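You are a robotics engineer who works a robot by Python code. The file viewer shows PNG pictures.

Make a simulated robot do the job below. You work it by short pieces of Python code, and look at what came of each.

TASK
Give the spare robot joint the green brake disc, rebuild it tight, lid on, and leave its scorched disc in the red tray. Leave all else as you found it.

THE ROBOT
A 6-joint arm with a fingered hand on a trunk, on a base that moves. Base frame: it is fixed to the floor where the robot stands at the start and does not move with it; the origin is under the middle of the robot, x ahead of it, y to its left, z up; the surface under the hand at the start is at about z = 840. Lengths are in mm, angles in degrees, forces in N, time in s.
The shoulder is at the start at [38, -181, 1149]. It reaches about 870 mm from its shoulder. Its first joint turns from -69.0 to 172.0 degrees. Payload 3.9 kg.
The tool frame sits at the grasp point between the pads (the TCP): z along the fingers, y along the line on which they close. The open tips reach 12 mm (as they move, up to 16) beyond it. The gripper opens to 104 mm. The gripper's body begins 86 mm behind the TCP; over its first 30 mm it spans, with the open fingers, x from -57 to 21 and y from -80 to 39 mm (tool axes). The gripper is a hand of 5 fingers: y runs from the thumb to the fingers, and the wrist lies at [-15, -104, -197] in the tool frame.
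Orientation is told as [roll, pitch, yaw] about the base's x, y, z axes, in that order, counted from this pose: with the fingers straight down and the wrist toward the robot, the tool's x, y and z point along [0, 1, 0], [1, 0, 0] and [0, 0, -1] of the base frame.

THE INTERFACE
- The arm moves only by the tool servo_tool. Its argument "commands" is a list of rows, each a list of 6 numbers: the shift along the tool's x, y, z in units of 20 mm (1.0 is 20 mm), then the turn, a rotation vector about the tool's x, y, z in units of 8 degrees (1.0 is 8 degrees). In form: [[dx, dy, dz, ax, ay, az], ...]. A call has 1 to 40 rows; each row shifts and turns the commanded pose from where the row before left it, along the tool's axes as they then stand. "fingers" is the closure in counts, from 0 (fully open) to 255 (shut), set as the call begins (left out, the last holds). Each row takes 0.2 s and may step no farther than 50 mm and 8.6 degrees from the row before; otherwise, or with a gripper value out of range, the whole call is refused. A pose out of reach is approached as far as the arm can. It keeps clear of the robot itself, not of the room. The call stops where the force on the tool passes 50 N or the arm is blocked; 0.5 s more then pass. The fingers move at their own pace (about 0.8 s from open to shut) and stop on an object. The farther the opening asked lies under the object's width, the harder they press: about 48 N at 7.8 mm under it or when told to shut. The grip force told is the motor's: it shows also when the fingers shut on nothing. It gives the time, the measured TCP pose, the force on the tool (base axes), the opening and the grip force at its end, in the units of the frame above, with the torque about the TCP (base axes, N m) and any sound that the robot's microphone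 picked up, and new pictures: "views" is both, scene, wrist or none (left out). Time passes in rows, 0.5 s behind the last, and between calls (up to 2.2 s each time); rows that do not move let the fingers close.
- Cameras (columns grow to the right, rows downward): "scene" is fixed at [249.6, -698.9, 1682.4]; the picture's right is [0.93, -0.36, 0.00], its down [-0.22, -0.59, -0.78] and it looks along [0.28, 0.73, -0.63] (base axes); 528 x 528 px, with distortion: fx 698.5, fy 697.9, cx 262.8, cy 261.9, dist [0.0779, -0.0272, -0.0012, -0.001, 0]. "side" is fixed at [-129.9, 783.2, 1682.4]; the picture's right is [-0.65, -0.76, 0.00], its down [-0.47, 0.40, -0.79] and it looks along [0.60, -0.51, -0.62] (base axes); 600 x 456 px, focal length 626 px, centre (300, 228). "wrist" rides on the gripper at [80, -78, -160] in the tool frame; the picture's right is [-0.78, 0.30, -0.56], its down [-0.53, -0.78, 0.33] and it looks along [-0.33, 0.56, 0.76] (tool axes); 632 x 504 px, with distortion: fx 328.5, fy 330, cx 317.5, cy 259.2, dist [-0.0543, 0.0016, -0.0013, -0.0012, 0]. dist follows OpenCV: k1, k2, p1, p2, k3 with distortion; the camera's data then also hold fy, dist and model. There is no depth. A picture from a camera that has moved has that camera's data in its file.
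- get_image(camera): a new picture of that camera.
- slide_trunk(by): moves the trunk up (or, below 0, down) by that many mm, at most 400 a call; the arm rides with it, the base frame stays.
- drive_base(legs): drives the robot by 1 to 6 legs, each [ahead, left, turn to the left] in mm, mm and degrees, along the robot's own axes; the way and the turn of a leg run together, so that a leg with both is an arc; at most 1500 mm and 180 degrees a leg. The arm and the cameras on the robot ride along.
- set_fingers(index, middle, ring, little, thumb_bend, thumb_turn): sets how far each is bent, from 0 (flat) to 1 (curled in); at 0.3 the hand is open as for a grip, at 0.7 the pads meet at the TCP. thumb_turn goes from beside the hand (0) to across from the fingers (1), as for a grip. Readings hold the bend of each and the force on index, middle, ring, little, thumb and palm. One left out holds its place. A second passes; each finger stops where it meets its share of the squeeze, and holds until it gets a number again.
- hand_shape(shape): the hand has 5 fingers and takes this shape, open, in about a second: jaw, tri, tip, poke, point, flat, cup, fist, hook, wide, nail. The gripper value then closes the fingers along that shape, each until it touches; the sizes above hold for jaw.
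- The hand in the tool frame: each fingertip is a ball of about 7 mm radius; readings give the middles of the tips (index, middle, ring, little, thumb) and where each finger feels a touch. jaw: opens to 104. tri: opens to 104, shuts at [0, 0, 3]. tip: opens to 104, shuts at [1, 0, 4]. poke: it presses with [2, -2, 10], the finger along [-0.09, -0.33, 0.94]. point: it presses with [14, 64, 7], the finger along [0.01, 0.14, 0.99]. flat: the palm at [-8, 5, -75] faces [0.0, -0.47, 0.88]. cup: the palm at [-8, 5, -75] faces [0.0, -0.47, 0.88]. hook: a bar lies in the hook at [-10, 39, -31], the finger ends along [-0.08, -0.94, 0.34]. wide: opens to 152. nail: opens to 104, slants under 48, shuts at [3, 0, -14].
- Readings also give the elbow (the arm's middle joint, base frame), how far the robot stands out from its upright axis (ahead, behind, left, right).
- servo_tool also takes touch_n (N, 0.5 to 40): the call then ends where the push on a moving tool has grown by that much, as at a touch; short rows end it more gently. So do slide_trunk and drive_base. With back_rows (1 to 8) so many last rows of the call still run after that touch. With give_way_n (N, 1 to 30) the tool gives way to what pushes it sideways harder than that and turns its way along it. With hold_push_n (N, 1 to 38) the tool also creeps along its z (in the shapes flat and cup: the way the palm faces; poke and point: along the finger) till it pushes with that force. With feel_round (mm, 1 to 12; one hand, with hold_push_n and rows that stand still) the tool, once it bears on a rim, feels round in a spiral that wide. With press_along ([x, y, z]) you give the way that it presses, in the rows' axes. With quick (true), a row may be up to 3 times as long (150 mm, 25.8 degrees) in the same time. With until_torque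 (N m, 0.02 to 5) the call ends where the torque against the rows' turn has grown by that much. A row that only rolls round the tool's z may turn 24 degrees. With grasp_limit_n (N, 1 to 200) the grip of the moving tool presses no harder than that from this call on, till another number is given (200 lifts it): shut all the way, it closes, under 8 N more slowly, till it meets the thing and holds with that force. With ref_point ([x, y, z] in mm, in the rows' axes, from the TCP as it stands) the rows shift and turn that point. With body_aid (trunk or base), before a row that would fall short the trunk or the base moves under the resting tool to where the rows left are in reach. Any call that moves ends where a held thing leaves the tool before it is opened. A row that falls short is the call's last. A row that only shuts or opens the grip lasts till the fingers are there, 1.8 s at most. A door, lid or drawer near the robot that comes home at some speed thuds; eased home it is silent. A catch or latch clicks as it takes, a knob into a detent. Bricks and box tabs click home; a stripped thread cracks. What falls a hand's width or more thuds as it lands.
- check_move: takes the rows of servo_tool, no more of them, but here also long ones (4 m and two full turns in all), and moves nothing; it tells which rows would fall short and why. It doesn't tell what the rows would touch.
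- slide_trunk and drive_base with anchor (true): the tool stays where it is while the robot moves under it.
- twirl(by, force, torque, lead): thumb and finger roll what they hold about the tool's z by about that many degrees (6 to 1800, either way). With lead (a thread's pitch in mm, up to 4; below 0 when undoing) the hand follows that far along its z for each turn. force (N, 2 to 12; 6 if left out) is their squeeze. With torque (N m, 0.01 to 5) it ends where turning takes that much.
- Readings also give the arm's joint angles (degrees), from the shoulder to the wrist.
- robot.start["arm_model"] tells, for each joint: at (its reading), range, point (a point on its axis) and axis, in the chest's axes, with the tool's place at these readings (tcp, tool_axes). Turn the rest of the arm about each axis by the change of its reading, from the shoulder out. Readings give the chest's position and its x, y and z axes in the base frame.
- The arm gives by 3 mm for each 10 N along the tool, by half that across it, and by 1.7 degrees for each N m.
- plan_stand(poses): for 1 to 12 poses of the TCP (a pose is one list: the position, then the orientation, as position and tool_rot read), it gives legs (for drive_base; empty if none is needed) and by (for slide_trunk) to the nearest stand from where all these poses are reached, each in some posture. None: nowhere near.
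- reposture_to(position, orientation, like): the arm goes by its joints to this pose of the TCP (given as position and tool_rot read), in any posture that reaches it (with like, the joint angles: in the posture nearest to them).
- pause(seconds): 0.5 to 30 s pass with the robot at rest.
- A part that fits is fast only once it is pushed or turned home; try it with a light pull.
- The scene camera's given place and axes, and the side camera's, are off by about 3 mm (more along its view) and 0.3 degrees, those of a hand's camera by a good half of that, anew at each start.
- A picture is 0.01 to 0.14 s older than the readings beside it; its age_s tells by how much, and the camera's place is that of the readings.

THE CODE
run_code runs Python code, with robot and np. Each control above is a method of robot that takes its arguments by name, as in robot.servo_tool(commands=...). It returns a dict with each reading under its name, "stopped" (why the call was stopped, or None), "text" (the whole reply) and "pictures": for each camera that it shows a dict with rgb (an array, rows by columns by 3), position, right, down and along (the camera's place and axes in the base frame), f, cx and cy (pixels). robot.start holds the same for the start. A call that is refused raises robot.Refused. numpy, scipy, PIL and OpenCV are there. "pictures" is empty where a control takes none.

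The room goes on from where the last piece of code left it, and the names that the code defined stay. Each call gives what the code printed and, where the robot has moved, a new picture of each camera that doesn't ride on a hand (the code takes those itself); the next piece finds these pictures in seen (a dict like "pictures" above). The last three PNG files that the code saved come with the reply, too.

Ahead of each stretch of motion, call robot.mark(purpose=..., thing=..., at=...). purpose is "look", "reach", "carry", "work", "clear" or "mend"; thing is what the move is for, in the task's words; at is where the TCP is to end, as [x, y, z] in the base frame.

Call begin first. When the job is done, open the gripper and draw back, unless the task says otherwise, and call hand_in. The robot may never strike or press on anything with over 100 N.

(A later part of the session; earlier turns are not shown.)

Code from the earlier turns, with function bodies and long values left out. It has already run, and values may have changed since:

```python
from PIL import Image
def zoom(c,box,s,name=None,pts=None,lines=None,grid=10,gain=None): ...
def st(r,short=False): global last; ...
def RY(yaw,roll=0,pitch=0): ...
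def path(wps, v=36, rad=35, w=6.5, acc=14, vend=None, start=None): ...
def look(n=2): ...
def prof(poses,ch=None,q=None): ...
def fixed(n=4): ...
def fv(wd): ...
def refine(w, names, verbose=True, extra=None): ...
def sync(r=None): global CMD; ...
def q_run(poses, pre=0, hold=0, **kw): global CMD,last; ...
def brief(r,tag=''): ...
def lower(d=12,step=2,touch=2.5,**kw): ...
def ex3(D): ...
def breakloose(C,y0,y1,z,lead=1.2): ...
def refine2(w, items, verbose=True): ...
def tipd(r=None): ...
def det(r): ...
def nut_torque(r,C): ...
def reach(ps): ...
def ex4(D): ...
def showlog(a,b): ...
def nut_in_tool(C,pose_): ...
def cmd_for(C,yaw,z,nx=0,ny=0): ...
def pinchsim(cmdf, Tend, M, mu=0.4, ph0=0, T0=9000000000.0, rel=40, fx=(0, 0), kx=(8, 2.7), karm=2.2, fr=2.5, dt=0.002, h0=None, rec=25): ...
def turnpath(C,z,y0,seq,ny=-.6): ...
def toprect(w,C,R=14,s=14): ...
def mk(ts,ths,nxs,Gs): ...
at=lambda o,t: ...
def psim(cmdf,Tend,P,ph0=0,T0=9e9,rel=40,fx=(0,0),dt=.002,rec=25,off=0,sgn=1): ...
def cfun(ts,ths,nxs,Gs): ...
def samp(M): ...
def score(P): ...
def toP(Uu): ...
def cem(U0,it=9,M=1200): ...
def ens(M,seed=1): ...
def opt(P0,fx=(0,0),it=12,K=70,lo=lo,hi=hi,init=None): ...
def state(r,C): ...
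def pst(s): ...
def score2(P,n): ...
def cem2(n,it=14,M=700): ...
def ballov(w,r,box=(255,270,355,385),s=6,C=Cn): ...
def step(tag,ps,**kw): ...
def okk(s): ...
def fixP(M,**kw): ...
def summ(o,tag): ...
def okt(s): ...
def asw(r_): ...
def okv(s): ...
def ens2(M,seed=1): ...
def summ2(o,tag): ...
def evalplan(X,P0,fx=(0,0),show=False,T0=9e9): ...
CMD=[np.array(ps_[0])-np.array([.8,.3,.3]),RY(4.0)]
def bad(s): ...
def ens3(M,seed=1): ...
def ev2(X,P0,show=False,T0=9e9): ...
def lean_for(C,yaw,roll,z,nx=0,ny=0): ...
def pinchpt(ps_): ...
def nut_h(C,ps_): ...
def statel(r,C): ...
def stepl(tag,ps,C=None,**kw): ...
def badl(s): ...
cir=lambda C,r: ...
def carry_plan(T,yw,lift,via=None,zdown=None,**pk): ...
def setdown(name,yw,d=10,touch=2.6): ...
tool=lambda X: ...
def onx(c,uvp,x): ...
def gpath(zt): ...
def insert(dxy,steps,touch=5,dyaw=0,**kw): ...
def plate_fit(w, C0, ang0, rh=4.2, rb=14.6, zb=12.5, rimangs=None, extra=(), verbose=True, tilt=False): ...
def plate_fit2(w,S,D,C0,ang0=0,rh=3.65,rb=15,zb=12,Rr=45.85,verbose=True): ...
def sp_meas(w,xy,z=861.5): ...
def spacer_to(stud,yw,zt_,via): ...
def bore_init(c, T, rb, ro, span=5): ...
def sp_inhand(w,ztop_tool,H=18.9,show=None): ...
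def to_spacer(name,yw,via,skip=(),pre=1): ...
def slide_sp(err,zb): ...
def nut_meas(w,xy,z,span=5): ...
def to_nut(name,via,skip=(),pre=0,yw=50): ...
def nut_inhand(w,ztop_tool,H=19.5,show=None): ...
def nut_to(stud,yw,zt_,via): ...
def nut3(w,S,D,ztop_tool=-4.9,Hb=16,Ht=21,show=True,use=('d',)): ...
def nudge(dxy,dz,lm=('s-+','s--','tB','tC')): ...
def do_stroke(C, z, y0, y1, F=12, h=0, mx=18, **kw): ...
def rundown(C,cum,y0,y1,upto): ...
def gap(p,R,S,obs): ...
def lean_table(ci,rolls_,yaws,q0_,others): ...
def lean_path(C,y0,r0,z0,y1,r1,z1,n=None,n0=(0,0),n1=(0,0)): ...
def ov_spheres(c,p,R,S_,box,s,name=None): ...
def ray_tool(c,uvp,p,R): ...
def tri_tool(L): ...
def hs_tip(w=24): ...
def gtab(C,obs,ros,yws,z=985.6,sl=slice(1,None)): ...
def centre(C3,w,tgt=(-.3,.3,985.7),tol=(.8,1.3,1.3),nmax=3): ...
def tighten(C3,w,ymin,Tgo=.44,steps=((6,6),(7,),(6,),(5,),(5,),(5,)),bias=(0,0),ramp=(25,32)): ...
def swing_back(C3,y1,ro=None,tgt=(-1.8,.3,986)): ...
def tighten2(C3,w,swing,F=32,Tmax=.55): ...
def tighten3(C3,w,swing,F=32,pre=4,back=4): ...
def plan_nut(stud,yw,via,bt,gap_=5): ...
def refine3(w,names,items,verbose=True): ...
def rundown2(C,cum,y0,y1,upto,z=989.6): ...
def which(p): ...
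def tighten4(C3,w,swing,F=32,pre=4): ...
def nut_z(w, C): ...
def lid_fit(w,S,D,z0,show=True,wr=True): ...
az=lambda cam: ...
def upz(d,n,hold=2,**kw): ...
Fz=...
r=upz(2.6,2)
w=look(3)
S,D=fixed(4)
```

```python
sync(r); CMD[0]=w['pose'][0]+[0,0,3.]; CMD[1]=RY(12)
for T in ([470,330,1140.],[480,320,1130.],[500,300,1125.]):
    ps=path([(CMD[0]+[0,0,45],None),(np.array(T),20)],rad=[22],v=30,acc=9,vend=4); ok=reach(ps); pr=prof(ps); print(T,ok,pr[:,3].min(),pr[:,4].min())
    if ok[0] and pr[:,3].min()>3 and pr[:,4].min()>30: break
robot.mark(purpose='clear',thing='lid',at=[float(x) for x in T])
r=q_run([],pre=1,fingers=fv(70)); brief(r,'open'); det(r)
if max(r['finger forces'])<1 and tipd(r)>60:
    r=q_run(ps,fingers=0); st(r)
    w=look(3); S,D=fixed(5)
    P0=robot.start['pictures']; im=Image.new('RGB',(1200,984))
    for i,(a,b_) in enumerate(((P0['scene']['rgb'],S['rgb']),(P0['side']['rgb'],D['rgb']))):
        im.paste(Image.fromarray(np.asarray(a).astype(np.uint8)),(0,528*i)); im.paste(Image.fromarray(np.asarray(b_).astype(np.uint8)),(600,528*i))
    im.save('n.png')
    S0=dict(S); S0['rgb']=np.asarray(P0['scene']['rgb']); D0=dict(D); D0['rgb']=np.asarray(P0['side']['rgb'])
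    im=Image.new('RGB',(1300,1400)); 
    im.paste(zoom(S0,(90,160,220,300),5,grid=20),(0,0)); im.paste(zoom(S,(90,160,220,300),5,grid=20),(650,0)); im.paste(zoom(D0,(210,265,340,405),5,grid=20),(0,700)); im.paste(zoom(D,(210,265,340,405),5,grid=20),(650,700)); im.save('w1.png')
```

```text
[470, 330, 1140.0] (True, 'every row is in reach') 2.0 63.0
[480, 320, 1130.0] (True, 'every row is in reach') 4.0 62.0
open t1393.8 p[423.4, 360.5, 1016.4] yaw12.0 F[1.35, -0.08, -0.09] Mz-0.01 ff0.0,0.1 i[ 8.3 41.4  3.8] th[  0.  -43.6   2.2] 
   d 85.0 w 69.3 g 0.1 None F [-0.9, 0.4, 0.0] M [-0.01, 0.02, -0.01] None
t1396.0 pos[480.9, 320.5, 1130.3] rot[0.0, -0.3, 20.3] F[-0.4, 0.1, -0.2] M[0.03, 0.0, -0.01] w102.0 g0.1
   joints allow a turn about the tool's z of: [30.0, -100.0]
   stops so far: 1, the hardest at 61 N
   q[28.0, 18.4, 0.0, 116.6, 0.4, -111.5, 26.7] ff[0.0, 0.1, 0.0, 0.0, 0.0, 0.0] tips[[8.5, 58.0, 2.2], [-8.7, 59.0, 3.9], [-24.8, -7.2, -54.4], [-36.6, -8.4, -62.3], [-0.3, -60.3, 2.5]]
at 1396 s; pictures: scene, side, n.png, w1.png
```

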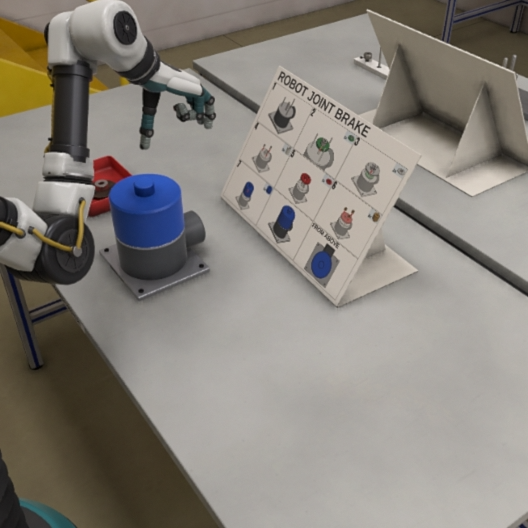

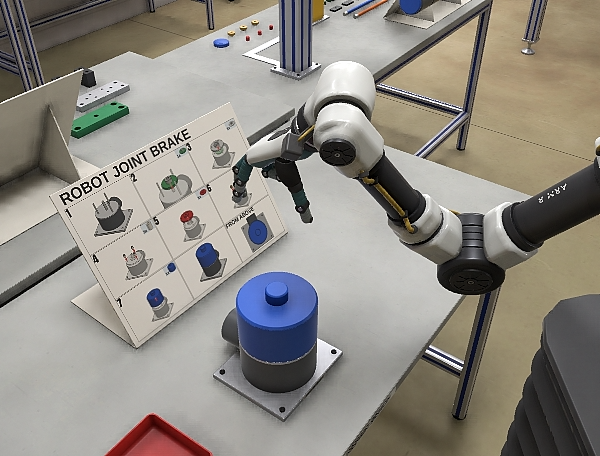

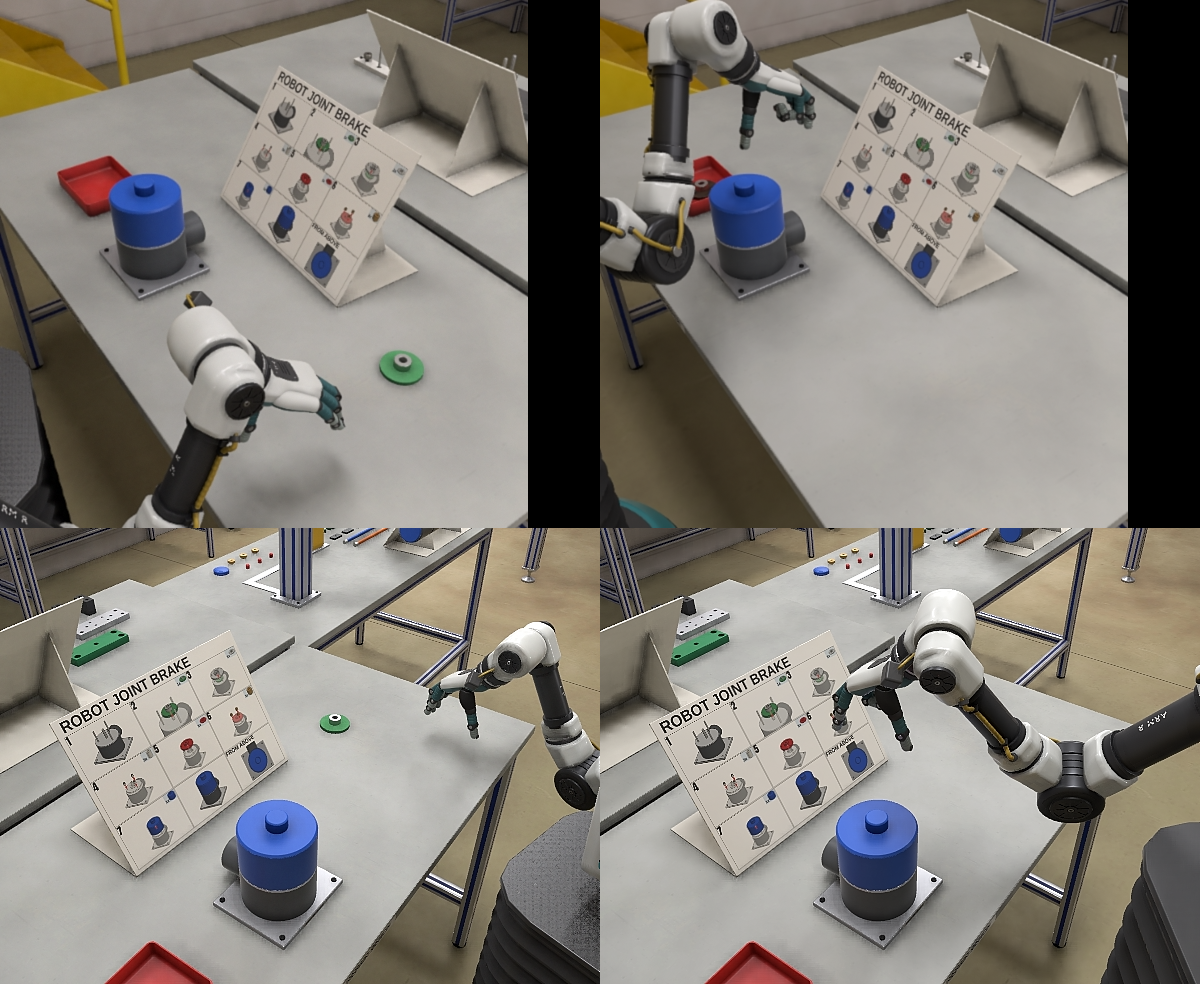

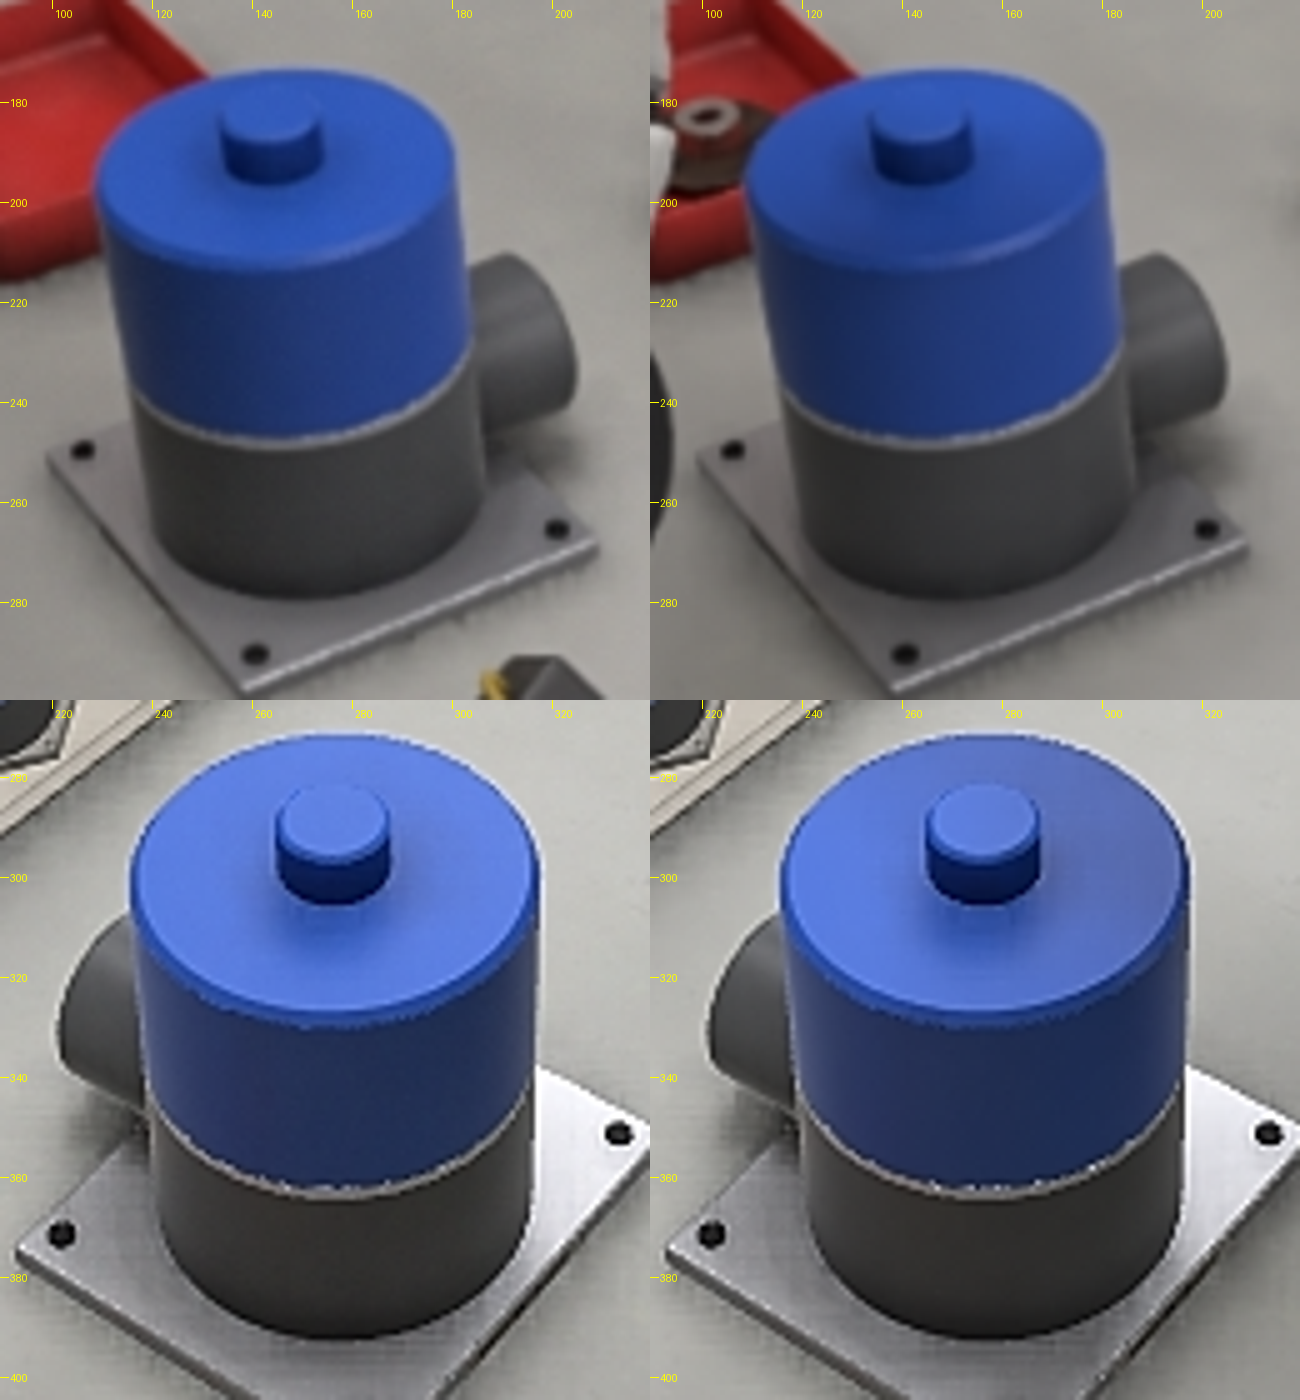

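Request:
hand_in()

```text
Handed in.
```

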